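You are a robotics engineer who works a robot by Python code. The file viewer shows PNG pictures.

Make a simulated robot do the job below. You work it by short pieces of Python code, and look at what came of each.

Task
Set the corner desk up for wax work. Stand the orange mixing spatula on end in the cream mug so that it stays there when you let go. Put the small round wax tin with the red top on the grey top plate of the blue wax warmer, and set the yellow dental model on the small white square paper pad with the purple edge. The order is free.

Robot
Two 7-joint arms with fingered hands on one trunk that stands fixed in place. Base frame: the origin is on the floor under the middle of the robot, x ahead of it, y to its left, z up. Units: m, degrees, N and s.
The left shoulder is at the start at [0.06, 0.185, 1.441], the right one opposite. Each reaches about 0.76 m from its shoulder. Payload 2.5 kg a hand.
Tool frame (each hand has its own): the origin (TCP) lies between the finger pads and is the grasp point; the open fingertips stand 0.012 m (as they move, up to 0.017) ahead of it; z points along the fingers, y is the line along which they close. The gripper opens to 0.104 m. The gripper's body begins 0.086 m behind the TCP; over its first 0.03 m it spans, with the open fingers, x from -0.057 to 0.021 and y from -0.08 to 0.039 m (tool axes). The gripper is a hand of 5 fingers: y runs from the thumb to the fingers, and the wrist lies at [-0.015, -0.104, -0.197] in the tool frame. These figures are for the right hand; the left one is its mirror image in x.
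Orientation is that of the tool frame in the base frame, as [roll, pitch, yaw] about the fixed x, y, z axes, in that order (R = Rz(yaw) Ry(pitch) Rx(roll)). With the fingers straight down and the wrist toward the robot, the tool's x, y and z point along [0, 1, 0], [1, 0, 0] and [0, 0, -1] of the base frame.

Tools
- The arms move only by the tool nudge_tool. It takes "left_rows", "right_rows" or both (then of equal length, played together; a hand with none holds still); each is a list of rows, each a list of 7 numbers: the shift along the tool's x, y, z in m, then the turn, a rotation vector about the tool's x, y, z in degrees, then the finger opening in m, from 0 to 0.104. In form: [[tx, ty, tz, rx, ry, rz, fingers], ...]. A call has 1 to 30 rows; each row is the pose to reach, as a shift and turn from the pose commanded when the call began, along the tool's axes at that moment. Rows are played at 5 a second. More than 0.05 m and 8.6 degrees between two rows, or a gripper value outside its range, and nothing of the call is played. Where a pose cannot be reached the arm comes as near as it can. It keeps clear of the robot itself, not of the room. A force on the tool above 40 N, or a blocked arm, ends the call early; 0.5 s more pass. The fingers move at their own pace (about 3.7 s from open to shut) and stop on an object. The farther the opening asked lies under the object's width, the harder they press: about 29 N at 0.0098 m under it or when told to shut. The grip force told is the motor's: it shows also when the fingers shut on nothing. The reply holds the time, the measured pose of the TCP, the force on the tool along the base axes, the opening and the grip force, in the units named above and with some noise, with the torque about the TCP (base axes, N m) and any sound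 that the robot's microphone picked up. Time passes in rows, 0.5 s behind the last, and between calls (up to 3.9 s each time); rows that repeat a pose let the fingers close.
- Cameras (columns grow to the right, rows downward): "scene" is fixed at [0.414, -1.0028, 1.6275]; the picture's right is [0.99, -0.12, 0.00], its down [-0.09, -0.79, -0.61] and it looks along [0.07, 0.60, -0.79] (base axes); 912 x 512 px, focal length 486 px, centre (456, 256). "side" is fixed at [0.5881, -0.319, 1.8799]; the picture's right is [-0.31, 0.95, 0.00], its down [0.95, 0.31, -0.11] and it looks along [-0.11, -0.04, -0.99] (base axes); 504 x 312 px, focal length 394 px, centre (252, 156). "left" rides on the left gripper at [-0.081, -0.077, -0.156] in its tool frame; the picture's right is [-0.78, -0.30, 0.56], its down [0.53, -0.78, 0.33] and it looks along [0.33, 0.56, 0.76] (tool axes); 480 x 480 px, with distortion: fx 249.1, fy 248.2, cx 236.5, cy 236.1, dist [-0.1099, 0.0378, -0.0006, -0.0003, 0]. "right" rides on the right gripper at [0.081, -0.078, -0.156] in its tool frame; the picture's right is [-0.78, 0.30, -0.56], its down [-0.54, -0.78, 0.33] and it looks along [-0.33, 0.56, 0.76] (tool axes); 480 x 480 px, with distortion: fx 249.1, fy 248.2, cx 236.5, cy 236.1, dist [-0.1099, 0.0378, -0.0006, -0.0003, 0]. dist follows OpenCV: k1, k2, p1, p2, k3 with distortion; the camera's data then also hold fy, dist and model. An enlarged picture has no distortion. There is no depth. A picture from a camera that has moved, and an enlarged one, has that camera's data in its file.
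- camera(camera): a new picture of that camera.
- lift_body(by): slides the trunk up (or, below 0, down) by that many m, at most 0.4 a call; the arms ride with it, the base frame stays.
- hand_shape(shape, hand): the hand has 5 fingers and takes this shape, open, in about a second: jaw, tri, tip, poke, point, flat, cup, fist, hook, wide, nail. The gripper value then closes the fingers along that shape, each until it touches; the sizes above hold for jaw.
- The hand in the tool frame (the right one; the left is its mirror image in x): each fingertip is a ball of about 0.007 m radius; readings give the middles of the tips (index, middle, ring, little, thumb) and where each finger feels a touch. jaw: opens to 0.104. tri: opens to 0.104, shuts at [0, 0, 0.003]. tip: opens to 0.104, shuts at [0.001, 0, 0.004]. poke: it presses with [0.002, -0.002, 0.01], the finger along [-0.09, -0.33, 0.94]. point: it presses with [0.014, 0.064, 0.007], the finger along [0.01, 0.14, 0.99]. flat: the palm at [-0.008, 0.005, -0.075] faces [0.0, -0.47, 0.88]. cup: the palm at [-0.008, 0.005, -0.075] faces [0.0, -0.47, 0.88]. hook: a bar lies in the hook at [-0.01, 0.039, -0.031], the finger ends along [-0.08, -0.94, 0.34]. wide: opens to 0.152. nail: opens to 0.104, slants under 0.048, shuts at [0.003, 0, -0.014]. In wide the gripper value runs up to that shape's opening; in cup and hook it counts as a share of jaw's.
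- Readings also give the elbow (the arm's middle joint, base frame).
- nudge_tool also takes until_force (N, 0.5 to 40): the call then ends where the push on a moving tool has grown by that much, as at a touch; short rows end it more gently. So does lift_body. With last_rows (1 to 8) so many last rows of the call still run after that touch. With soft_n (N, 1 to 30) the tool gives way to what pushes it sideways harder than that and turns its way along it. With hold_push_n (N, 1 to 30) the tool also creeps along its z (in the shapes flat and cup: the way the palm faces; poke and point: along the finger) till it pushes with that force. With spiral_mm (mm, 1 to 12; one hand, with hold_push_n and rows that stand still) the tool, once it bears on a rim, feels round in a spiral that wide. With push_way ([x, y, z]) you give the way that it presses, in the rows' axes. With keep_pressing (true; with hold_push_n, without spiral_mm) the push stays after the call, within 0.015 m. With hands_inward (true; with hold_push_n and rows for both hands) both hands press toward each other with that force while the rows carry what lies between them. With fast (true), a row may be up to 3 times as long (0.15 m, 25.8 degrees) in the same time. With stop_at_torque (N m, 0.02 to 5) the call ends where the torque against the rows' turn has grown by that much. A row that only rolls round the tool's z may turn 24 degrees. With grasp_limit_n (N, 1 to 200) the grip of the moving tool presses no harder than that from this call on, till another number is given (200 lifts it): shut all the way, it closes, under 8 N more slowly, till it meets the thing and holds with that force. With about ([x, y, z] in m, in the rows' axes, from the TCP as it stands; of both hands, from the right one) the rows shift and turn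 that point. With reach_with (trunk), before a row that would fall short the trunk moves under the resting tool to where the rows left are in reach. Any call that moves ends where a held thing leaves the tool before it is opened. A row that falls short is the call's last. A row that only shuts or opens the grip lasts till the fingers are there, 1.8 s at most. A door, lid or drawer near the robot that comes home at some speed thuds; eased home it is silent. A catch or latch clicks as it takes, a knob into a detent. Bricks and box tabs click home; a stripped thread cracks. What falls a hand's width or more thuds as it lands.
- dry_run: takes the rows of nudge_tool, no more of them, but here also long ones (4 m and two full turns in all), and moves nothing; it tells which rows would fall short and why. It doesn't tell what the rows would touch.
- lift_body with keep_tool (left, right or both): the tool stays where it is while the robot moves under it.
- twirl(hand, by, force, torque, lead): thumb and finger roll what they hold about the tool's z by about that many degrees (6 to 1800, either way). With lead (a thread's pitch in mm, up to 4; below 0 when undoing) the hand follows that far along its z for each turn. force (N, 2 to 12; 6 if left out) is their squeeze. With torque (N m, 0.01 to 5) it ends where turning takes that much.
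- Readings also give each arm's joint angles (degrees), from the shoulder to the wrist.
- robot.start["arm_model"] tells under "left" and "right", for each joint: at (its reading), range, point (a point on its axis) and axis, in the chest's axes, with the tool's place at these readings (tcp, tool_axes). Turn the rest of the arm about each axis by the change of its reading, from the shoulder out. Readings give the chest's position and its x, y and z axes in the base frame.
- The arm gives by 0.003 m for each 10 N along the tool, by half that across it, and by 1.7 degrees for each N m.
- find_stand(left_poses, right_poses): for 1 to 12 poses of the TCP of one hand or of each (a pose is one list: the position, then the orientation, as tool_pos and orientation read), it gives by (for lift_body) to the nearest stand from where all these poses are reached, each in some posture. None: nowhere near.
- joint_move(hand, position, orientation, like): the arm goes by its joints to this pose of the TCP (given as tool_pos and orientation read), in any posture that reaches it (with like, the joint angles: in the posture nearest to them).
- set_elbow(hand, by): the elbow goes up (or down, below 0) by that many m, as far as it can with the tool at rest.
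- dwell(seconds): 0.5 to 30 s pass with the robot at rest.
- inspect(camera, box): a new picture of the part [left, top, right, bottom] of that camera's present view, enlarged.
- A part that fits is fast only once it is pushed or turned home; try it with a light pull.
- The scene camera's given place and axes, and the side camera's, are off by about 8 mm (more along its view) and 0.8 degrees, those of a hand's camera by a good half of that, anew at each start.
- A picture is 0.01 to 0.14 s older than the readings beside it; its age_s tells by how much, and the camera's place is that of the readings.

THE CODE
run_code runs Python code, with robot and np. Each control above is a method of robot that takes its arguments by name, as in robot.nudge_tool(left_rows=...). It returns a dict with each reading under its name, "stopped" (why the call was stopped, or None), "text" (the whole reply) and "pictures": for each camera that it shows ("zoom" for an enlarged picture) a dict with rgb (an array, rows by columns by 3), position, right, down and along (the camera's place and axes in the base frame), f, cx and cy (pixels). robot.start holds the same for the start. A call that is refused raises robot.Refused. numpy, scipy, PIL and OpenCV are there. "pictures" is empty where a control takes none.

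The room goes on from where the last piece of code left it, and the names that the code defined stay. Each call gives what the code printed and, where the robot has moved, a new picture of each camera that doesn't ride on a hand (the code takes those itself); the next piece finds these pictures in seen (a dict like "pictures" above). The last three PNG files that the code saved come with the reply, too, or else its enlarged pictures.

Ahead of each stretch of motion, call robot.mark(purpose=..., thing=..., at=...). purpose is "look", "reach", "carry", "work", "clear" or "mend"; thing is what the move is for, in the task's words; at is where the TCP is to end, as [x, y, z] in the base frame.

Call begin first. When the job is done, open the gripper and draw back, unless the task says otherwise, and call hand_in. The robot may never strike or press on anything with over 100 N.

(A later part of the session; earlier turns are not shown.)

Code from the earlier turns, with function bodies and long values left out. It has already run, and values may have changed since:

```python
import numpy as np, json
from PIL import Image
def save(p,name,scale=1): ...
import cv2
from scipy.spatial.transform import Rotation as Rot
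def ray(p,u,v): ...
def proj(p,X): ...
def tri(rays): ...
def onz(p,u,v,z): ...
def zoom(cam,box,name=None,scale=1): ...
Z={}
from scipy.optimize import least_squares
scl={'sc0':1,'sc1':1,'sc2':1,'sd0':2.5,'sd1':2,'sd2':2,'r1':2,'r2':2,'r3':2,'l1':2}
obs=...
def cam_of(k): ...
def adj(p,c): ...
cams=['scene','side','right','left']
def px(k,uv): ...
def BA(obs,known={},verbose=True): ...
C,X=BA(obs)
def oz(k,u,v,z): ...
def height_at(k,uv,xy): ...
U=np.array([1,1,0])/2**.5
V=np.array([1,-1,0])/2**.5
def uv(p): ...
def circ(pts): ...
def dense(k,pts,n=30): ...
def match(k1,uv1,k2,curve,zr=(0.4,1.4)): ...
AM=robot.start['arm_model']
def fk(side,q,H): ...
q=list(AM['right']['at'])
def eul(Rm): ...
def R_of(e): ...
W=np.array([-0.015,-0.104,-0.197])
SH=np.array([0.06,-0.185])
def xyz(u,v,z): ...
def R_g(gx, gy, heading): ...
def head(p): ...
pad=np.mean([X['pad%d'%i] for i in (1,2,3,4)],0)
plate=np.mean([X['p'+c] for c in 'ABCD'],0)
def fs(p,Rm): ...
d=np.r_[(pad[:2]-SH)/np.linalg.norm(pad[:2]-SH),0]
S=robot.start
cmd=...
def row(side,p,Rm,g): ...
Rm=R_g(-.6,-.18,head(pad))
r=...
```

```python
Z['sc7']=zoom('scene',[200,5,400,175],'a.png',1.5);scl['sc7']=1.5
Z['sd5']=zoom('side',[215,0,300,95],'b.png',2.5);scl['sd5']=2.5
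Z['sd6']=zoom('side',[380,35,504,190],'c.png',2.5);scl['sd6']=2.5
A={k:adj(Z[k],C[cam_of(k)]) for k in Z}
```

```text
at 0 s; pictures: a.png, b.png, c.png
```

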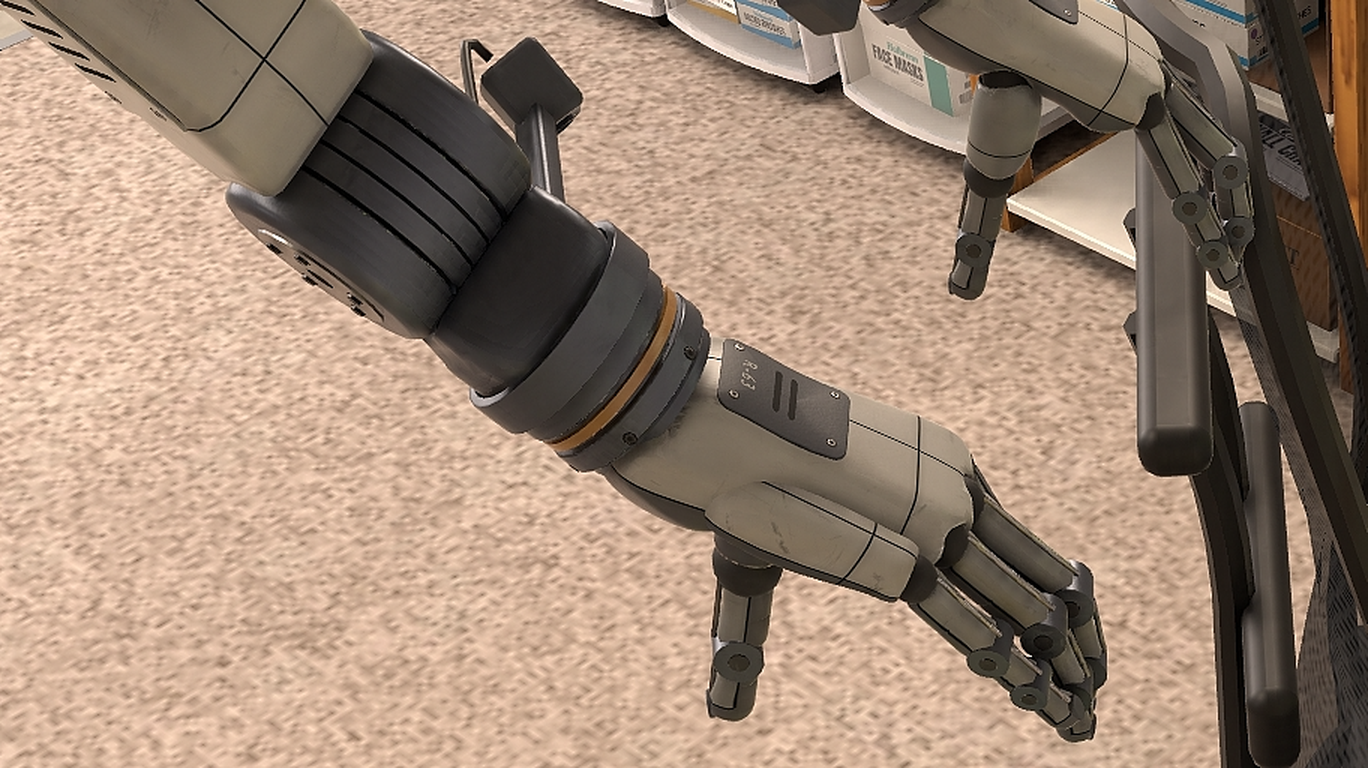

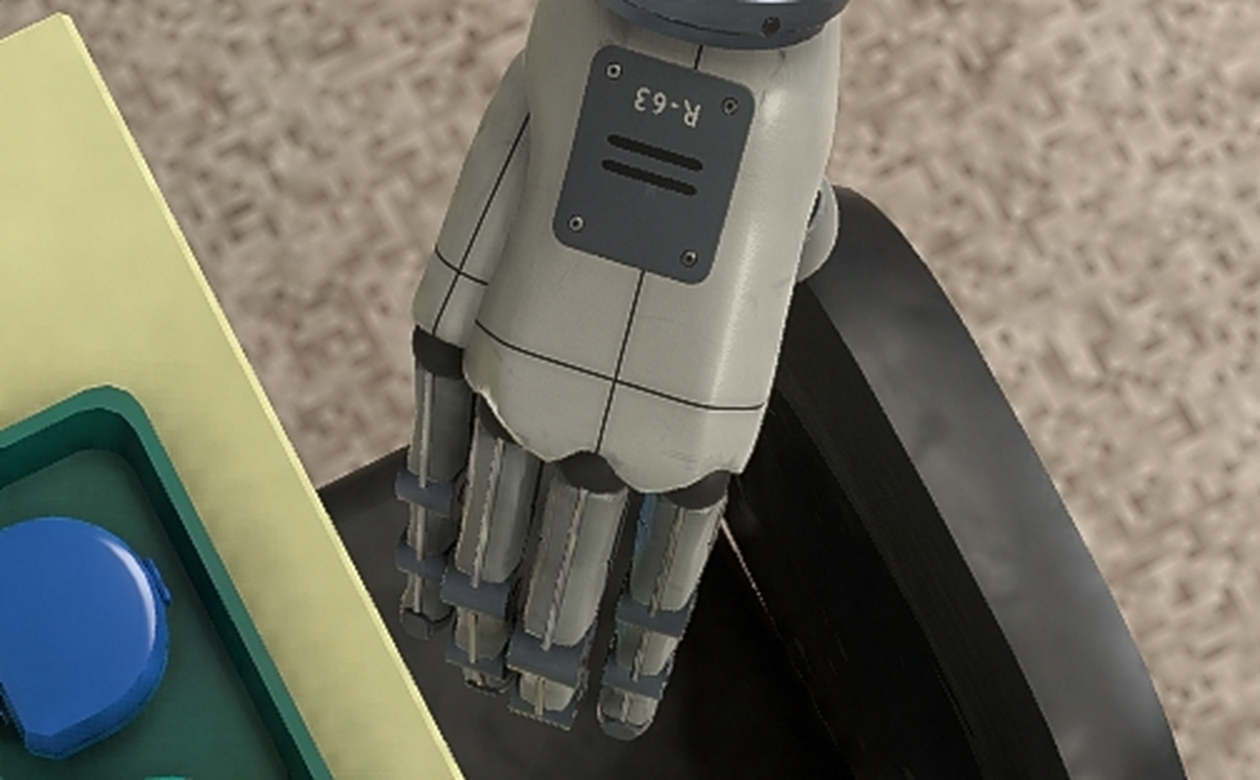

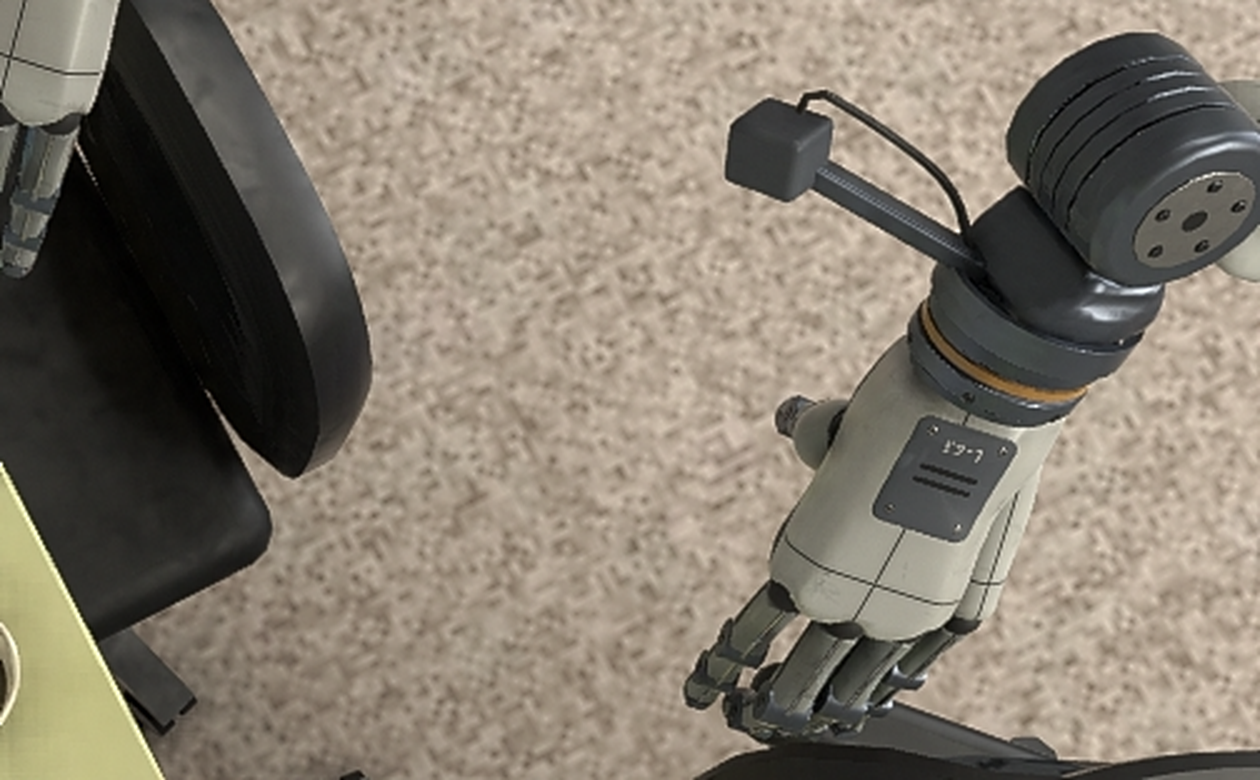

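```python
pR,RR=cmd['right'];pL,RL=cmd['left']
def t2(k1,a,k2,b): return tri([ray(A[k1],*px(k1,a)),ray(A[k2],*px(k2,b))])
for n,a,b in [('little mcp',(918,578),(440,348)),('little pip',(995,648),(425,488)),('little dip',(1033,690),(422,555)),('little tip',(1062,715),(422,615)),
              ('ring mcp',(948,540),(497,415)),('ring pip',(1046,625),(478,592)),('ring dip',(1075,690),(475,655)),
              ('mid mcp',(975,490),(585,468)),('mid pip',(1075,590),(547,650)),('mid dip',(1095,660),(543,705))]:
    p,e=t2('sc7',a,'sd5',b);print(n,RR.T@(p-pR),np.round(e,4))
for n,a,b in [('L index mcp',(1150,108),(780,597)),('L index pip',(1190,198),(740,642)),('L index dip',(1213,246),(716,668)),('L idx tip',(1228,277),(698,694)),('cam',(820,0),(778,148))]:
    p,e=t2('sc7',a,'sd6',b);print(n,RL.T@(p-pL),np.round(e,4))
for n,a,b in [('L thumb tip',(967,283),(625,690)),('ip',(974,240),(555,660)),('mcp',(988,178),(420,580)),('base',(1008,90),(230,430))]:
    p,e=t2('sc7',a,'l3',b);print(n,RL.T@(p-pL),np.round(e,4))
```

```text
little mcp [-0.0525  0.0206 -0.0808] [0.0001 0.0001]
little pip [-0.0507  0.0405 -0.0495] [0.0005 0.0005]
little dip [-0.0495  0.0499 -0.0301] [0.0001 0.0001]
little tip [-0.047   0.0585 -0.0159] [0.0008 0.0008]
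ring mcp [-0.0358  0.0305 -0.0814] [0.0007 0.0007]
ring pip [-0.0325  0.057  -0.0424] [0.0011 0.0011]
ring dip [-0.0323  0.0631 -0.0137] [0.0009 0.0009]
mid mcp [-0.0138  0.0381 -0.084 ] [0.0005 0.0005]
mid pip [-0.0136  0.0658 -0.0414] [0.0001 0.0001]
mid dip [-0.0136  0.0695 -0.0108] [0.0003 0.0003]
L index mcp [-0.0131  0.0326 -0.0792] [0.001 0.001]
L index pip [-0.0084  0.0453 -0.0354] [0.0005 0.0005]
L index dip [-0.0067  0.0536 -0.0109] [0.001 0.001]
L idx tip [-0.0047  0.0611  0.0066] [0.0006 0.0006]
cam [-0.0834 -0.0889 -0.1647] [0.0009 0.0009]
L thumb tip [-0.0002 -0.0599  0.0039] [0.0004 0.0004]
ip [-0.0005 -0.0538 -0.0169] [0.0008 0.0008]
mcp [-0.0009 -0.0425 -0.0462] [0.0001 0.0001]
base [-0.0083 -0.0289 -0.0863] [0.0022 0.0022]
at 0 s; pictures: none, as the robot has not moved
```

```python
def ortho(p,ur,vr,z,res=0.0002,grid=0.01):
    us=np.arange(ur[0],ur[1],res);vs=np.arange(vr[1],vr[0],-res)
    us=us[::-1]  # seen from above with v up, u grows to the left
    uu,vv=np.meshgrid(us,vs);Pp=uu[...,None]*U+vv[...,None]*V+np.array([0,0,z])
    Xc=Pp.reshape(-1,3)-p['position'];x=Xc@p['right']/(Xc@p['along']);y=Xc@p['down']/(Xc@p['along'])
    if p.get('dist') is not None:
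        k1,k2,p1,p2,_=p['dist'];r2=x*x+y*y;s=1+k1*r2+k2*r2*r2
        x,y=x*s+2*p1*x*y+p2*(r2+2*x*x),y*s+p1*(r2+2*y*y)+2*p2*x*y
    mx=(x*p['f']+p['cx']-.5).reshape(uu.shape).astype(np.float32);my=(y*p.get('fy',p['f'])+p['cy']-.5).reshape(uu.shape).astype(np.float32)
    im=cv2.remap(p['rgb'].astype(np.uint8),mx,my,cv2.INTER_CUBIC)
    im=(255*(im/255.)**0.6).astype(np.uint8);ov=im.copy()
    for u in np.arange(np.ceil(ur[0]/grid)*grid,ur[1],grid):
        c=int((us[0]-u)/res);cv2.line(ov,(c,0),(c,im.shape[0]),(255,255,255),1);cv2.putText(im,'%d'%round(u*1000),(c+1,12),0,.35,(255,0,0),1)
    for v in np.arange(np.ceil(vr[0]/grid)*grid,vr[1],grid):
        r=int((vs[0]-v)/res);cv2.line(ov,(0,r),(im.shape[1],r),(255,255,255),1);cv2.putText(im,'%d'%round(v*1000),(0,r-1),0,.35,(255,0,0),1)
    return cv2.addWeighted(im,.75,ov,.25,0)
Image.fromarray(ortho(A['sd3'],(-.1,.07),(.57,.72),.7785)).save('a.png')
Image.fromarray(ortho(A['sc3'],(-.1,.07),(.57,.72),.7785)).save('b.png')
Image.fromarray(ortho(A['r4'],(-.1,.07),(.57,.72),.7785)).save('c.png')
```

```text
at 0 s; pictures: a.png, b.png, c.png
```

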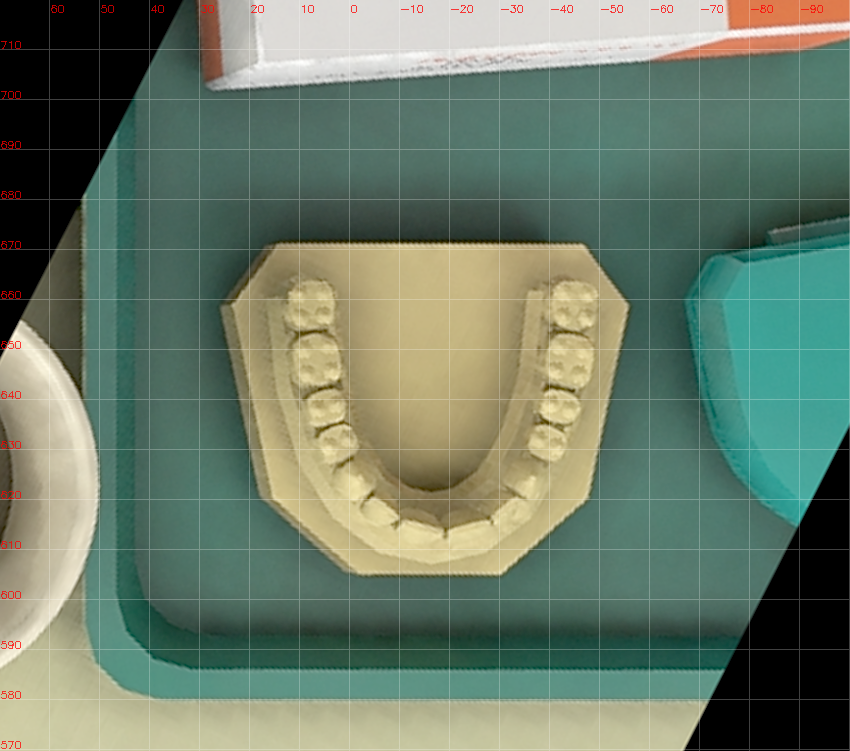

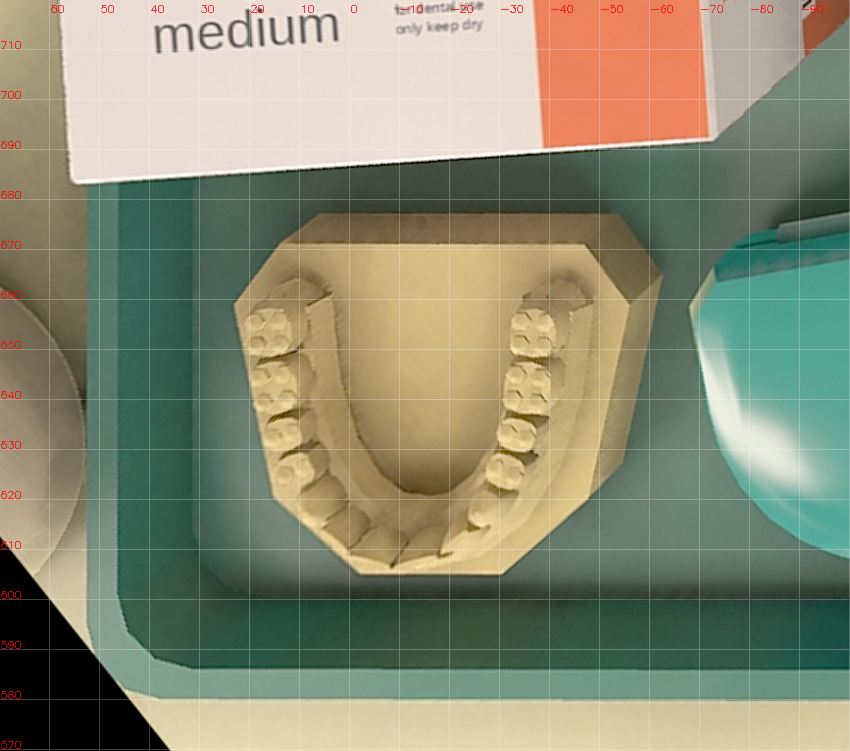

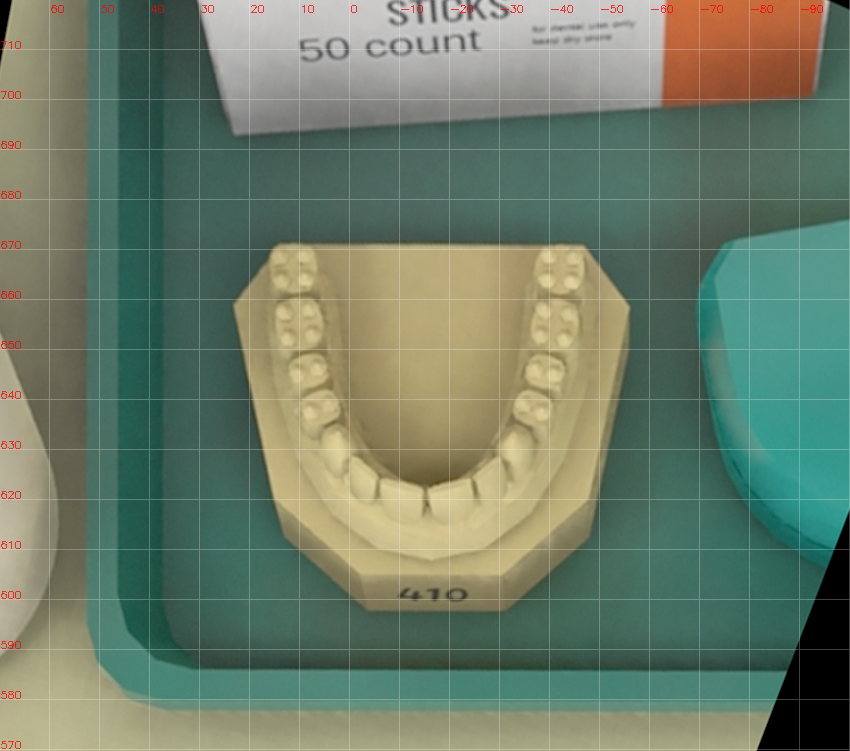

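```python
from scipy.optimize import brentq
from functools import lru_cache
TO=np.array([[0.006,0.059,0.003],[-0.011,0.059,0.004],[-0.028,0.06,0],[-0.043,0.057,-0.019],[0,-0.06,0.002]])
TS=np.array([[0.006,0.007,0.004],[-0.011,0.007,0.004],[-0.027,0.008,0],[-0.042,0.01,-0.012],[0,-0.008,0.003]])
MCP=np.array([[0.014,0.031,-0.081],[-0.011,0.036,-0.086],[-0.033,0.029,-0.083],[-0.049,0.019,-0.083],[0.005,-0.029,-0.088]])
LEN=np.array([[.046,.026,.018],[.051,.031,.018],[.047,.029,.017],[.037,.022,.017],[.043,.032,.021]])
def tips(w): return TS+(TO-TS)*w/.104
def seg(a,b,r0,r1=None,n=6): return np.c_[np.linspace(a,b,n),np.linspace(r0,r1 or r0,n)]
@lru_cache(None)
def hand(w):
    out=[];lab=[]
    for i,t in enumerate(tips(w)):
        m=MCP[i];L=LEN[i];D=np.linalg.norm(t-m)
        def ch(a): 
            an=np.array([0,a,1.8*a]);return np.cumsum(L*np.exp(-1j*an))
        a=brentq(lambda a:abs(ch(a)[-1])-D,0,1.8) if L.sum()>D else 0
        c=ch(a);c=c*np.exp(-1j*np.angle(c[-1]));e1=(t-m)/D;e2=np.array([0,1. if i<4 else -1.,0]);e2-=e1*(e2@e1);e2/=np.linalg.norm(e2)
        J=[m]+[m+k.real*e1+k.imag*e2 for k in c];rs=[.010,.009,.008,.007] if i<4 else [.014,.011,.008,.007]
        for k in range(3): out.append(seg(J[k],J[k+1],rs[k],rs[k+1]));lab+=['imrlt'[i]+str(k)]*6
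    for i,x in enumerate((0.0,-0.012,-0.024,-0.036)):
        out.append(seg(MCP[i],[x,-0.035,-0.118],.011,.018,8));lab+=['palm']*8
    out.append(seg(MCP[3],[-.046,-0.025,-0.108],.011,.012));lab+=['ulnar']*6
    ax=np.array([0,.601,.799])
    out.append(seg(W+ax*.095,W+ax*.05,.033,.04));lab+=['cuff']*6
    out.append(seg(W+ax*.01,W,.05,.05,2));lab+=['wrist']*2
    out.append(seg([.083,-.088,-.165],[.083,-.088,-.166],.024,.024,2));lab+=['cam']*2
    return np.vstack(out),lab
def sd_poly(Pq,poly):
    poly=np.array(poly,float);d=np.full(len(Pq),1e9);ins=np.zeros(len(Pq),bool)
    for a,b in zip(poly,np.roll(poly,-1,0)):
        e=b-a;t=np.clip((Pq-a)@e/(e@e),0,1);d=np.minimum(d,np.linalg.norm(Pq-a-t[:,None]*e,axis=1))
        ins^=((a[1]>Pq[:,1])!=(b[1]>Pq[:,1]))&(Pq[:,0]<e[0]*(Pq[:,1]-a[1])/(e[1]+1e-12)+a[0])
    return np.where(ins,-d,d)
def ext(d,z,top): h=z-top;return np.minimum(np.maximum(d,h),0)+np.hypot(np.maximum(d,0),np.maximum(h,0))
def rect(u0,u1,v0,v1): return [(u0,v0),(u1,v0),(u1,v1),(u0,v1)]
def PR(poly,top): return lambda Q:ext(sd_poly(Q[:,:2],poly),Q[:,2],top)
def CY(c,r,top): return lambda Q:ext(np.linalg.norm(Q[:,:2]-c,axis=1)-r,Q[:,2],top)
chair=np.array([[.515,-.02,.57],[.538,-.009,.67],[.532,0,.766],[.503,-.016,.875],[.48,-.022,.96],[.462,-.022,1.025],[.454,-.012,1.05],[.45,.013,1.074],[.449,.04,1.09],[.443,.077,1.095],[.4275,.102,1.105],[.413,.14,1.11],[.41,.3,1.11]])
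chair=np.vstack([np.linspace(a,b,8) for a,b in zip(chair[:-1],chair[1:])]+[np.linspace([.403,.01,z],[.39,.35,z],20) for z in (.93,.9)]+[np.linspace([.385,.1,.93],[.40,.1,.4],30)])
chair_uv=np.c_[chair@U,chair@V,chair[:,2]]
OB={'desk':PR(rect(-.43,2,.54,1.3),.76),'trayfloor':PR(rect(-.288,.053,.58,.809),.763),
'rim':lambda Q:ext(np.abs(sd_poly(Q[:,:2],rect(-.2845,.0495,.5835,.8055)))-.0035,Q[:,2],.7785),
'box':PR([(.0257,.7037),(.031,.7787),(-.0887,.7856),(-.0943,.712)],.832),
'teal':PR([(-.067,.66),(-.072,.669),(-.138,.681),(-.147,.675),(-.151,.65),(-.145,.625),(-.128,.609),(-.097,.61),(-.075,.628)],.786),
'blue':CY([-.215,.642],.043,.786),'bottle':CY([-.224,.745],.02,.822),'cap':CY([-.224,.745],.012,.841),
'mug':CY([.1005,.6233],.0405,.854),'mughandle':PR([(.1,.66),(.085,.66),(.085,.697),(.1,.697)],.845),
'slab':PR(rect(.147,.418,.655,.854),.784),'warmer':PR(rect(.205,.39,.689,.821),.894),'knob':lambda Q:np.linalg.norm(Q-[.3386,.676,.8364],axis=1)-.018,
'instr':PR(rect(-.46,-.148,.947,1.2),.965),'yellow':PR(rect(-.45,-.17,.975,1.2),1.17),'pad':PR([(-.1298,.8435),(-.1383,.9189),(-.2112,.9102),(-.2049,.8367)],.768),
'tin':CY([-.1428,.7545],.0282,.7845),'model':PR([uv(X['m%d'%i])[:2] for i in range(1,9)],.778),
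'chair':lambda Q:np.linalg.norm(Q[:,None]-chair_uv[None],axis=2).min(1)-.02,
'stool':PR(rect(-.3,.07,.26,.34),.76),
'lens':lambda Q:np.linalg.norm(Q-uv(np.array([.8288,-.5097,.958])),axis=1)-.07}
print(uv(oz('sd2',425,152,.83)))
def clear(p,Rm,w,skip=(),n=5):
    Hs,lab=hand(round(w,3));Q=p+Hs[:,:3]@Rm.T;Q=np.c_[Q@U,Q@V,Q[:,2]];o=[]
    for k,f in OB.items():
        if k in skip: continue
        dd=f(Q)-Hs[:,3];i=dd.argmin();o.append((round(float(dd[i])*1000,1),k,lab[i]))
    return sorted(o)[:n]
def R_y(gx,gy,a):
    # 'down'=g in tool axes; closing line y heads a degrees from +v toward +u
    g=np.array([gx,gy,np.sqrt(1-gx*gx-gy*gy)]);f=np.array([0,1.,0])-gy*g;f/=np.linalg.norm(f)
    return Rot.from_euler('z',-45+a,degrees=True).as_matrix()@np.stack([f,np.cross(-g,f),-g],1).T
tin=xyz(-.1428,.7545,.763)
def grasp_pose(c,Rm,w,zlow,wts=(0,.3,.2,0,.5)):
    T=tips(w)@Rm.T;m=np.array(wts)@T;p=c-m;p[2]=zlow-T[:,2].min();return p
for gx,gy in [(-.45,-.15),(-.55,-.17)]:
  for a in (-90,-75,-60,-45,-30,-15,0):
    Rm=R_y(gx,gy,a);p=grasp_pose(tin,Rm,.056,.772)
    print(gx,a,uv(p),clear(p,Rm,.074,skip=('desk','trayfloor')))
```

```text
[0.1015 0.6961 0.83  ]
-0.45 -90 [-0.1422  0.7612  0.7796] [(-15.8, 'box', 't0'), (-0.3, 'bottle', 'm1'), (7.7, 'cap', 'm1'), (9.0, 'tin', 'm2'), (20.9, 'blue', 'l1')]
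-0.45 -75 [-0.1404  0.7608  0.7796] [(-11.6, 'box', 't0'), (-5.2, 'bottle', 'm0'), (2.8, 'cap', 'm0'), (9.0, 'tin', 'm2'), (17.5, 'rim', 'i2')]
-0.45 -60 [-0.1389  0.76    0.7796] [(-10.8, 'bottle', 'r0'), (-4.1, 'box', 't1'), (-2.8, 'cap', 'r0'), (9.0, 'tin', 'm2'), (9.1, 'rim', 'i2')]
-0.45 -45 [-0.1376  0.7588  0.7796] [(-15.3, 'bottle', 'l1'), (-7.3, 'cap', 'l1'), (3.6, 'box', 't1'), (3.6, 'rim', 'i2'), (9.0, 'tin', 'm2')]
-0.45 -30 [-0.1367  0.7573  0.7796] [(-13.6, 'bottle', 'l0'), (-10.4, 'cap', 'l0'), (1.3, 'rim', 'i2'), (9.0, 'tin', 'm2'), (12.9, 'box', 't2')]
-0.45 -15 [-0.1361  0.7556  0.7796] [(-16.6, 'cap', 'palm'), (-8.0, 'bottle', 'l0'), (-2.9, 'rim', 'm2'), (9.0, 'tin', 'm2'), (14.6, 'teal', 't1')]
-0.45 0 [-0.1361  0.7539  0.7796] [(-12.4, 'cap', 'palm'), (-6.8, 'rim', 'r2'), (0.5, 'bottle', 'palm'), (9.0, 'tin', 'm2'), (13.2, 'teal', 't1')]
-0.55 -90 [-0.1419  0.7605  0.781 ] [(-16.9, 'box', 't0'), (0.1, 'bottle', 'm1'), (8.1, 'cap', 'm1'), (8.9, 'tin', 'm2'), (16.7, 'blue', 'l1')]
-0.55 -75 [-0.1404  0.76    0.781 ] [(-11.0, 'box', 't0'), (-5.9, 'bottle', 'm0'), (2.1, 'cap', 'm0'), (8.9, 'tin', 'm2'), (19.4, 'rim', 'i2')]
-0.55 -60 [-0.1391  0.7592  0.781 ] [(-12.2, 'bottle', 'r0'), (-4.2, 'cap', 'r0'), (-3.2, 'box', 't1'), (8.9, 'tin', 'm2'), (11.6, 'rim', 'i2')]
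-0.55 -45 [-0.138   0.7581  0.781 ] [(-17.1, 'bottle', 'l1'), (-9.1, 'cap', 'l1'), (5.1, 'box', 't1'), (6.6, 'rim', 'i2'), (8.9, 'tin', 'm2')]
-0.55 -30 [-0.1372  0.7567  0.781 ] [(-19.9, 'bottle', 'l0'), (-14.4, 'cap', 'l0'), (2.5, 'rim', 'm2'), (8.9, 'tin', 'm2'), (13.3, 'box', 't2')]
-0.55 -15 [-0.1368  0.7552  0.781 ] [(-21.9, 'cap', 'palm'), (-13.4, 'bottle', 'l0'), (-2.1, 'rim', 'm2'), (8.9, 'tin', 'm2'), (12.6, 'teal', 't1')]
-0.55 0 [-0.1368  0.7536  0.781 ] [(-20.9, 'cap', 'palm'), (-7.8, 'bottle', 'palm'), (-7.3, 'rim', 'r2'), (8.9, 'tin', 'm2'), (13.7, 'teal', 't1')]
at 0 s; pictures: none, as the robot has not moved
```

```python
res=[]
for gx in np.arange(-.45,.61,.05):
  for gy in (0,-.05,-.1,-.15,-.2,-.25):
    for a in range(-70,35,5):
        Rm=R_y(gx,gy,a);wts=(0,.3,.2,0,.5) if gx<-.2 else (.17,.2,.13,0,.5) if gx<0.05 else (.3,.2,0,0,.5)
        p=grasp_pose(tin,Rm,.056,.771,wts);hz=(p+tips(.056)@Rm.T)[:,2]-.763
        if np.sort(hz[:3])[1]>.019: continue
        c=clear(p,Rm,.068,skip=('desk','trayfloor','tin','chair','mug','slab','warmer','knob','instr','yellow','stool','lens','mughandle','model','pad'),n=2)
        e=np.linalg.norm((Rm@W)[:2])
        if c[0][0]>2.5: res.append((round(e,4),round(gx,2),gy,a,np.round(hz*1000,1).tolist(),c))
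res.sort(reverse=True)
for r in res[:30]: print(r)
print()
for r in [r for r in res if r[5][0][0]>5][:12]: print(r)
```

```text
at 0 s; pictures: none, as the robot has not moved
```

```python
SK=('desk','trayfloor','tin','chair','mug','slab','warmer','knob','instr','yellow','stool','lens','mughandle','model','pad')
for gx in (-.35,-.25,-.15,-.05,.1,.25,.4,.55):
  for gy in (0,-.1,-.2,-.3):
    best=[]
    for a in range(-80,35,4):
        Rm=R_y(gx,gy,a);wts=(0,.3,.2,0,.5) if gx<-.3 else (.2,.2,.1,0,.5) if gx<0.05 else (.3,.2,0,0,.5)
        p=grasp_pose(tin,Rm,.056,.771,wts);hz=(p+tips(.056)@Rm.T)[:,2]-.763
        best.append((clear(p,Rm,.068,skip=SK,n=3),a,np.round(hz*1000).tolist()))
    print(gx,gy,round(np.linalg.norm((Rm@W)[:2]),3),max(best))
```

```text
-0.35 0 0.133 ([(-5.3, 'rim', 'm2'), (-4.9, 'cap', 'ulnar'), (6.1, 'bottle', 'l0')], -8, [16.0, 10.0, 8.0, 18.0, 15.0])
-0.35 -0.1 0.147 ([(-6.2, 'rim', 'r2'), (-5.4, 'cap', 'palm'), (7.1, 'bottle', 'palm')], 0, [16.0, 10.0, 8.0, 17.0, 8.0])
-0.35 -0.2 0.161 ([(-3.9, 'rim', 'r2'), (-3.3, 'cap', 'palm'), (11.8, 'bottle', 'palm')], 8, [23.0, 17.0, 15.0, 24.0, 8.0])
-0.35 -0.3 0.175 ([(1.6, 'cap', 'palm'), (1.7, 'rim', 'r2'), (14.4, 'box', 'i2')], 32, [31.0, 24.0, 22.0, 31.0, 8.0])
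-0.25 0 0.122 ([(-4.2, 'cap', 'palm'), (-4.1, 'rim', 'm2'), (2.8, 'bottle', 'l0')], -16, [13.0, 8.0, 8.0, 20.0, 13.0])
-0.25 -0.1 0.138 ([(-3.5, 'rim', 'm2'), (-1.8, 'cap', 'palm'), (7.7, 'bottle', 'l0')], -8, [16.0, 11.0, 11.0, 22.0, 8.0])
-0.25 -0.2 0.154 ([(0.5, 'cap', 'palm'), (0.8, 'rim', 'm2'), (11.5, 'bottle', 'l0')], -4, [23.0, 18.0, 18.0, 29.0, 8.0])
-0.25 -0.3 0.169 ([(4.4, 'rim', 'r2'), (4.7, 'cap', 'ulnar'), (19.5, 'teal', 't1')], 12, [30.0, 25.0, 25.0, 36.0, 8.0])
-0.15 0 0.113 ([(-2.8, 'rim', 'i2'), (-0.2, 'bottle', 'l0'), (-0.2, 'cap', 'l0')], -28, [11.0, 8.0, 9.0, 23.0, 11.0])
-0.15 -0.1 0.131 ([(-0.6, 'bottle', 'l1'), (-0.4, 'rim', 'i2'), (1.3, 'cap', 'l0')], -28, [15.0, 12.0, 13.0, 27.0, 8.0])
-0.15 -0.2 0.147 ([(3.4, 'rim', 'i2'), (3.6, 'bottle', 'l1'), (3.7, 'cap', 'l0')], -24, [22.0, 19.0, 21.0, 34.0, 8.0])
-0.15 -0.3 0.163 ([(8.7, 'cap', 'l0'), (8.8, 'rim', 'm2'), (13.9, 'bottle', 'l1')], -12, [29.0, 26.0, 28.0, 40.0, 8.0])
-0.05 0 0.107 ([(-1.9, 'bottle', 'l1'), (-1.6, 'rim', 'i2'), (3.8, 'cap', 'l0')], -36, [9.0, 8.0, 11.0, 26.0, 10.0])
-0.05 -0.1 0.126 ([(-0.1, 'rim', 'i2'), (1.9, 'bottle', 'l1'), (6.3, 'box', 't0')], -32, [14.0, 13.0, 16.0, 31.0, 8.0])
-0.05 -0.2 0.143 ([(3.2, 'rim', 'i2'), (6.0, 'bottle', 'l1'), (8.0, 'box', 't0')], -28, [22.0, 20.0, 23.0, 38.0, 8.0])
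-0.05 -0.3 0.16 ([(9.7, 'rim', 'm2'), (15.1, 'box', 'i1'), (21.6, 'cap', 'ulnar')], 32, [29.0, 27.0, 31.0, 45.0, 8.0])
0.1 0 0.104 ([(-0.1, 'rim', 'i2'), (-0.0, 'bottle', 'l1'), (1.3, 'box', 't0')], -40, [8.0, 9.0, 15.0, 32.0, 10.0])
0.1 -0.1 0.123 ([(0.9, 'rim', 'i2'), (2.6, 'box', 't0'), (6.3, 'bottle', 'l1')], -32, [14.0, 15.0, 20.0, 37.0, 8.0])
0.1 -0.2 0.141 ([(3.5, 'rim', 'm2'), (10.8, 'box', 'i0'), (30.2, 'teal', 't1')], 32, [21.0, 22.0, 28.0, 44.0, 8.0])
0.1 -0.3 0.159 ([(10.4, 'rim', 'm2'), (13.3, 'box', 'i0'), (28.3, 'blue', 't1')], 32, [28.0, 29.0, 35.0, 51.0, 8.0])
0.25 0 0.11 ([(-2.6, 'box', 't0'), (-2.3, 'rim', 'i2'), (8.3, 'bottle', 'l2')], -36, [8.0, 12.0, 20.0, 39.0, 10.0])
0.25 -0.1 0.128 ([(-0.0, 'rim', 'm2'), (1.7, 'box', 'i0'), (27.3, 'teal', 't1')], 32, [13.0, 16.0, 24.0, 43.0, 8.0])
0.25 -0.2 0.145 ([(4.7, 'box', 'i0'), (5.0, 'rim', 'm2'), (25.5, 'teal', 't1')], 32, [20.0, 23.0, 32.0, 50.0, 8.0])
0.25 -0.3 0.162 ([(10.8, 'rim', 'i2'), (12.1, 'box', 'i0'), (15.7, 'teal', 't1')], 20, [27.0, 31.0, 39.0, 57.0, 8.0])
0.4 0 0.123 ([(-4.0, 'rim', 'm2'), (-3.7, 'box', 'i0'), (18.7, 'teal', 't1')], 16, [8.0, 14.0, 25.0, 45.0, 11.0])
0.4 -0.1 0.139 ([(-0.8, 'rim', 'm2'), (-0.6, 'box', 'i0'), (14.5, 'teal', 't1')], 12, [12.0, 18.0, 28.0, 49.0, 8.0])
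0.4 -0.2 0.154 ([(2.6, 'rim', 'i2'), (2.9, 'box', 'i0'), (12.4, 'teal', 't1')], 12, [19.0, 25.0, 36.0, 56.0, 8.0])
0.4 -0.3 0.169 ([(7.3, 'box', 't0'), (7.5, 'rim', 'i2'), (11.8, 'teal', 't1')], 4, [26.0, 32.0, 43.0, 62.0, 8.0])
0.55 0 0.141 ([(-7.8, 'box', 't0'), (-5.8, 'rim', 'i2'), (18.8, 'teal', 't1')], 0, [8.0, 17.0, 29.0, 51.0, 12.0])
0.55 -0.1 0.154 ([(-8.8, 'box', 'i0'), (-1.9, 'rim', 'i2'), (14.1, 'teal', 't1')], 8, [11.0, 20.0, 32.0, 54.0, 8.0])
0.55 -0.2 0.168 ([(-6.2, 'box', 't0'), (0.6, 'rim', 'i2'), (13.9, 'teal', 't1')], 4, [18.0, 27.0, 40.0, 60.0, 8.0])
0.55 -0.3 0.181 ([(-2.7, 'box', 'i0'), (6.7, 'rim', 'i2'), (12.2, 'teal', 't1')], 4, [25.0, 34.0, 47.0, 67.0, 8.0])
at 0 s; pictures: none, as the robot has not moved
```

```python
POSE={k:{'right':(pR,RR),'left':(pL,RL)} for k in Z}
tobs={'s_wl':{('sd5','right'):(614,70),('sc7','right'):(734,394),('sd6','left'):(1004,451)},
's_wi':{('sd5','right'):(730,106),('sc7','right'):(738,346),('sd6','left'):(933,430)},
's_fl':{('sd5','right'):(576,223),('sc7','right'):(832,441),('sd6','left'):(959,527)},
's_fi':{('sd5','right'):(689,258),('sc7','right'):(835,394),('sd6','left'):(890,507),('sc7','left'):(1067,12)}}
# fingertip centres with known places: (picture, pixel, base point, sigma in m)
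ft=lambda S,side,i:np.array(S[side+'_tool_pos'])+R_of(S[side+'_orientation'])@np.array(S[side+'_fingertips'][i])
kobs=[('r2',(684,221),ft(S,'right',0),.0012),('r3',(250,398),ft(S,'right',4),.002),('l3',(465,173),ft(S,'left',0),.0012),('l3',(622,692),ft(S,'left',4),.002),
('sc7',(732,700),ft(S,'right',4),.0012),('sc7',(967,281),ft(S,'left',4),.0012),('sd5',(625,712),ft(S,'right',0),.0012),('sd6',(699,692),ft(S,'left',0),.0012),('sd5',(425,612),ft(S,'right',3),.0015)]
def pj(p,Xp):
    Xc=Xp-p['position'];z=Xc@p['along'];x=Xc@p['right']/z;y=Xc@p['down']/z
    if p.get('dist') is not None:
        k1,k2,p1,p2,_=p['dist'];r2=x*x+y*y;s=1+k1*r2+k2*r2*r2;x,y=x*s+2*p1*x*y+p2*(r2+2*x*x),y*s+p1*(r2+2*y*y)+2*p2*x*y
    return np.array([x*p['f']+p['cx'],y*p.get('fy',p['f'])+p['cy']]),z
flat=[['pA','pB','pC','pD'],['bE','bF','bG','bH'],['m%d'%i for i in range(1,9)],['pad1','pad2','pad3','pad4']]
zknown={}
def BA2(verbose=()):
    global C,X,A,TP
    names=list(obs);tn=list(tobs)
    X0=[X[n] if n in X else tri([ray(Z[k],*px(k,q)) for k,q in obs[n].items()])[0] for n in names]
    T0=[[-.015,0,-.11]]*len(tn)
    def res(x,det=False):
        Cc={c:x[6*i:6*i+6] for i,c in enumerate(cams)};r=[];info={}
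        for c in cams:
            s=1 if c in('scene','side') else .55
            r+=list(Cc[c][:3]/(np.array([.005,.005,.008])*s))+list(Cc[c][3:]/np.radians(.5*s))
        Aa={k:adj(Z[k],Cc[cam_of(k)]) for k in Z};XX={n:x[24+3*j:27+3*j] for j,n in enumerate(names+tn)}
        for n in names:
            for k,q in obs[n].items():
                e=pj(Aa[k],XX[n])[0]-px(k,q);r+=list(e/.7);info.setdefault(n,[]).append((k,np.round(e,1).tolist()))
        for n in tn:
            for (k,side),q in tobs[n].items():
                p,Rm=POSE[k][side];pp,z=pj(Aa[k],p+Rm@(XX[n]*[1 if side=='right' else -1,1,1]));e=(pp-px(k,q))*z/Aa[k]['f'];r+=list(e/.0006);info.setdefault(n,[]).append((k,np.round(e*1000,1).tolist()))
        for k,q,Xk,sg in kobs:
            pp,z=pj(Aa[k],Xk);e=(pp-px(k,q))*z/Aa[k]['f'];r+=list(e/sg);info.setdefault('tips',[]).append((k,np.round(e*1000,1).tolist()))
        for g in flat:
            zz=np.array([XX[n][2] for n in g]);r+=list((zz-zz.mean())/.0004)
        for n,(zv,sg) in zknown.items(): r.append((XX[n][2]-zv)/sg)
        return (Cc,XX,info) if det else np.array(r)
    s=least_squares(res,np.r_[np.ravel([C[c] for c in cams]),np.ravel(X0),np.ravel(T0)],loss='soft_l1',f_scale=1.5,x_scale=0.01,max_nfev=30)
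    C,XX,info=res(s.x,True);X={n:XX[n] for n in names};TP={n:XX[n] for n in tn}
    A={k:adj(Z[k],C[cam_of(k)]) for k in Z}
    print('rms',np.sqrt(np.mean(s.fun**2)))
    for c in C: print(c,C[c][:3],np.degrees(C[c][3:]))
    for n in verbose: print(n,uv(X[n]),info[n])
    for n in tn: print(n,TP[n],info[n])
    print(info['tips'])
obs.pop('trayc')
Xold=dict(X)
BA2(['pA','pB','bH','m1','m4','tin','sh','pad1','desk','Hb'])
Z['sd7']=zoom('side',[130,75,195,135]);scl['sd7']=1;A['sd7']=adj(Z['sd7'],C['side'])
Image.fromarray(np.hstack([ortho(A[k],(-.26,-.08),(.69,.83),.7785,res=.00025) for k in ('sd7','sc4')])).save('a.png')
Image.fromarray(np.hstack([ortho(A[k],(-.26,-.08),(.69,.83),.786,res=.00025) for k in ('sd7','sc4')])).save('b.png')
```

```text
rms 0.5785723916446011
scene [-0.0047 -0.0124 -0.0004] [ 0.0983 -0.2474 -0.0896]
side [ 0.0032 -0.0039  0.0104] [ 0.0238 -0.0029  0.0009]
right [ 0.0021 -0.0029  0.0008] [-0.0571  0.1387  0.1667]
left [-0.      0.0012  0.0085] [-0.1432  0.0118  0.2122]
pA [0.3683 0.7017 0.8993] [('sc2', [0.0, -0.2]), ('sd2', [0.2, 0.2]), ('r1', [-0.2, 0.2]), ('l1', [0.1, -0.4])]
pB [0.2198 0.7009 0.8994] [('sc2', [0.1, -0.5]), ('sd2', [-0.5, 0.3]), ('r1', [-0.0, 0.6]), ('l1', [-0.0, 0.1])]
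bH [-0.0921  0.7069  0.8383] [('sc1', [-0.3, -0.1]), ('sd1', [-0.1, 0.4]), ('r2', [0.1, 0.0])]
m1 [-0.0453  0.6671  0.7847] [('sd3', [0.1, 0.1]), ('sc3', [-0.4, 0.2]), ('r4', [0.1, -0.4])]
m4 [-0.0292  0.6017  0.7847] [('sd3', [-0.2, -0.2]), ('sc3', [-0.3, 0.2]), ('r4', [-0.1, -0.6])]
tin [-0.1403  0.749   0.7905] [('sc1', [0.3, 0.0]), ('sd1', [0.3, -0.5])]
sh [0.3742 0.601  0.7758] [('sc2', [0.5, -0.1]), ('sd2', [0.7, -0.5]), ('r1', [-0.1, 0.1]), ('l1', [0.2, -0.1])]
pad1 [-0.1277  0.8372  0.7746] [('sc1', [-0.3, -0.2]), ('sd1', [-0.5, 0.3])]
desk [-0.4228  0.5357  0.7629] [('sc1', [0.1, 0.0]), ('sd0', [0.1, -0.3])]
Hb [-0.0927  0.7078  0.7688] [('r4', [-0.0, 0.1]), ('sc4', [0.1, -0.0])]
s_wl [-0.0252 -0.0255 -0.1343] [('sd5', [-0.1, 0.0]), ('sc7', [-0.1, -0.0]), ('sd6', [-0.1, 0.1])]
s_wi [-0.0007 -0.0256 -0.1343] [('sd5', [0.0, -0.0]), ('sc7', [0.4, 0.1]), ('sd6', [0.1, -0.3])]
s_fl [-0.0251 -0.0009 -0.1162] [('sd5', [0.0, -0.1]), ('sc7', [-0.3, -0.0]), ('sd6', [-0.2, 0.5])]
s_fi [-0.0008 -0.0007 -0.116 ] [('sd5', [0.0, 0.1]), ('sc7', [-0.0, 0.1]), ('sd6', [-0.1, 0.2]), ('sc7', [-0.2, -0.1])]
[('r2', [-0.3, -0.2]), ('r3', [0.7, -1.9]), ('l3', [0.0, -0.0]), ('l3', [-0.9, -0.5]), ('sc7', [0.5, -0.4]), ('sc7', [0.6, 0.9]), ('sd5', [0.4, -1.0]), ('sd6', [0.5, -1.3]), ('sd5', [0.3, 0.1])]
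at 0 s; pictures: a.png, b.png
```

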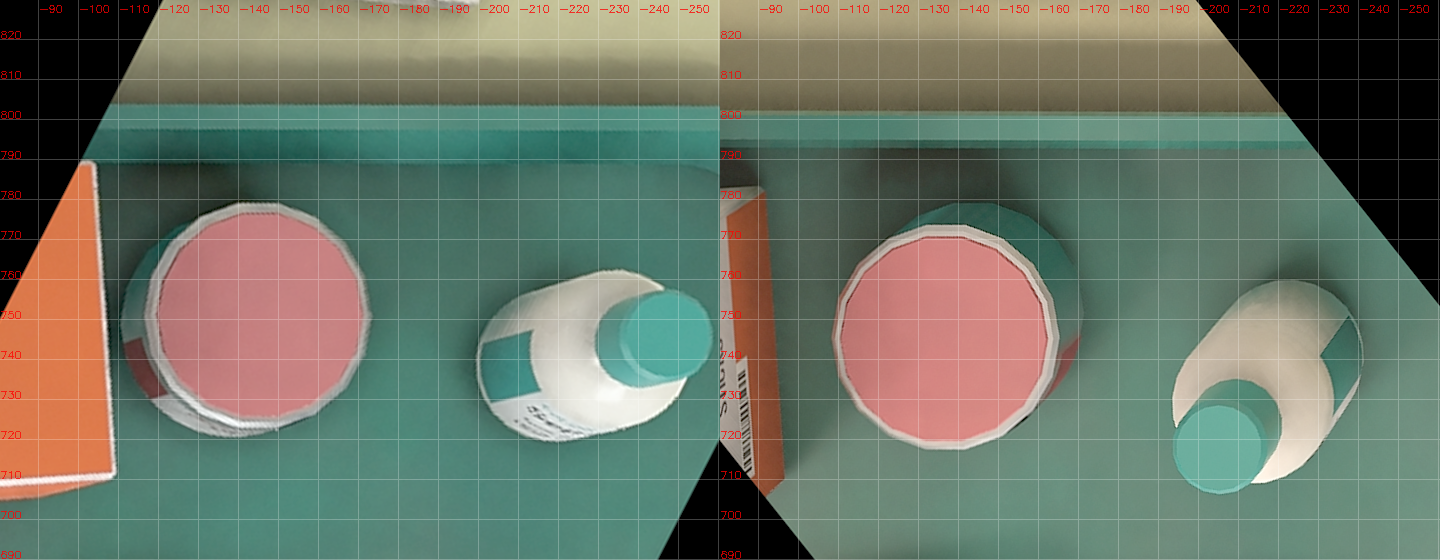

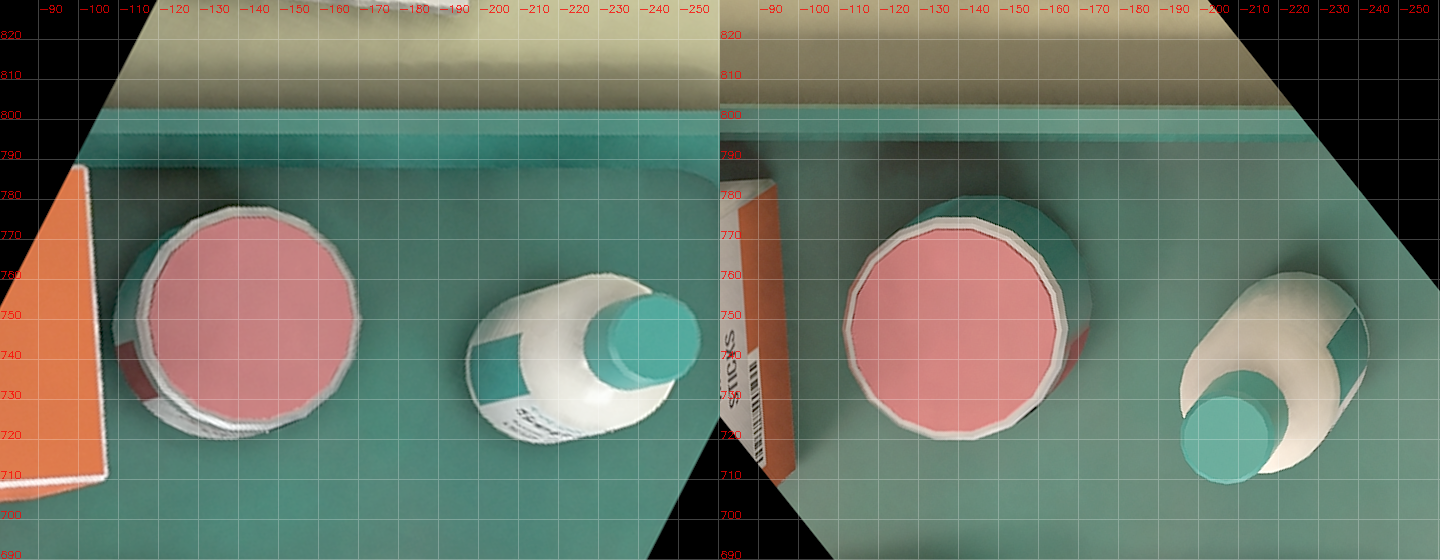

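```python
from scipy.spatial.transform import Slerp
from scipy.ndimage import gaussian_filter1d
last=S
def upd(r):
    global last
    last=r
    for s in ('left','right'): cmd[s]=[np.array(r[s+'_tool_pos']),R_of(r[s+'_orientation'])]
    print('t',r['time'],'stopped',r['stopped'],'| uvz',uv(cmd['right'][0]),'ori',r['right_orientation'],'F',r['right_wrist_force'],'w',r['right_width'],'grip',r['right_gripper_force'],'elbow',r['right_elbow'],'q',r['right_joint angles'],'H',r['chest position'][2])
    for k in r:
        if k not in S: print('  ',k,r[k])
    return r
def path(side,wps,n=None,step=.035,astep=6.5,smooth=.06,w0=None,start=None):
    p0,R0=start or cmd[side];w0=last[side+'_width'] if w0 is None else w0
    ps=np.array([p0]+[w[0] for w in wps]);Rs=Rot.from_matrix([R0]+[w[1] for w in wps]);ws=np.array([w0]+[w[2] for w in wps])
    L=np.maximum(np.linalg.norm(np.diff(ps,axis=0),axis=1)/step,np.degrees((Rs[:-1].inv()*Rs[1:]).magnitude())/astep)+1e-6
    s=np.r_[0,np.cumsum(L)];tot=s[-1];s/=tot;t=np.linspace(0,1,401)
    D=np.c_[np.stack([np.interp(t,s,ps[:,i]) for i in range(3)],1),(Rs[0].inv()*Slerp(s,Rs)(t)).as_rotvec(),np.interp(t,s,ws)]
    if smooth and len(wps)>1:
        E=np.vstack([2*D[0]-D[:0:-1],D,2*D[-1]-D[-2::-1]]);D=gaussian_filter1d(E,smooth*400,axis=0)[400:801]
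    n=n or int(min(30,max(2,np.ceil(tot*1.3))))
    v=np.minimum(1,np.minimum(np.arange(n)+.7,n-np.arange(n)-.5)/max(1,.25*n));tt=np.cumsum(v)/v.sum()
    Dd=np.stack([np.interp(tt,t,D[:,i]) for i in range(7)],1)
    return [(q[:3],R0@Rot.from_rotvec(q[3:6]).as_matrix(),float(np.clip(round(q[6],4),0,.104))) for q in Dd]
def rows(side,pp): return [row(side,*q) for q in pp]
def pclear(pp,skip=(),dz=0,w=None):
    o={}
    for i,(p,Rm,ww) in enumerate(pp):
        for dd,k,l in clear(p+[0,0,dz],Rm,w or ww,skip):
            if k not in o or dd<o[k][0]: o[k]=(dd,k,l,i)
    return sorted(o.values())[:6]
up=lambda h:np.array([0,0,h])
tin=xyz(-.1415,.752,.766)
Rt=R_y(-.1,-.17,-28);pt=grasp_pose(tin,Rt,.056,.774,(.17,.18,.15,0,.5));print(uv(pt))
DH=.365
pr=path('right',[(pt+up(.075+DH)-V*.01,Rt,.068)],n=13)
pl=path('left',[(np.array([.30,-.035,1.075]),RL,.1034),(np.array([.255,.06,1.05]),RL,.1034),(np.array([.24,.17,1.0]),RL,.1034)],n=13)
print(robot.dry_run(left_rows=rows('left',pl),right_rows=rows('right',pr))['text'])
def lclear(p,Rm):
    Hs,lab=hand(.104);Q=p+(Hs[:,:3]*[-1,1,1])@Rm.T;Q=np.c_[Q@U,Q@V,Q[:,2]];return round(float((OB['chair'](Q)-Hs[:,3]).min()),3)
print(lclear(pL,RL),[lclear(q[0],q[1]) for q in pl],[lclear(pl[-1][0]-up(h),RL) for h in (.1,.2,.3,.4,.5)])
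print(clear(pr[-1][0]-up(DH),Rt,.068))
```

```text
[-0.1372  0.7541  0.7825]
every row is in reach
left fingertips at the last pose, as now bent (base frame): [[0.297, 0.164, 0.997], [0.298, 0.181, 0.996], [0.299, 0.198, 1.0], [0.296, 0.213, 1.019], [0.18, 0.17, 0.998]]
right fingertips at the last pose, as now bent (base frame): [[0.453, -0.675, 1.23], [0.437, -0.682, 1.228], [0.42, -0.687, 1.23], [0.403, -0.687, 1.247], [0.413, -0.567, 1.211]]
0.01 [0.011, 0.018, 0.036, 0.057, 0.069, 0.079, 0.081, 0.081, 0.08, 0.085, 0.092, 0.092, 0.091] [0.063, 0.079, 0.084, 0.087, 0.089]
[(21.7, 'box', 't2'), (33.9, 'cap', 'l2'), (42.2, 'bottle', 'r2'), (61.2, 'tin', 't2'), (62.1, 'teal', 't2')]
at 0 s; pictures: scene, side
```

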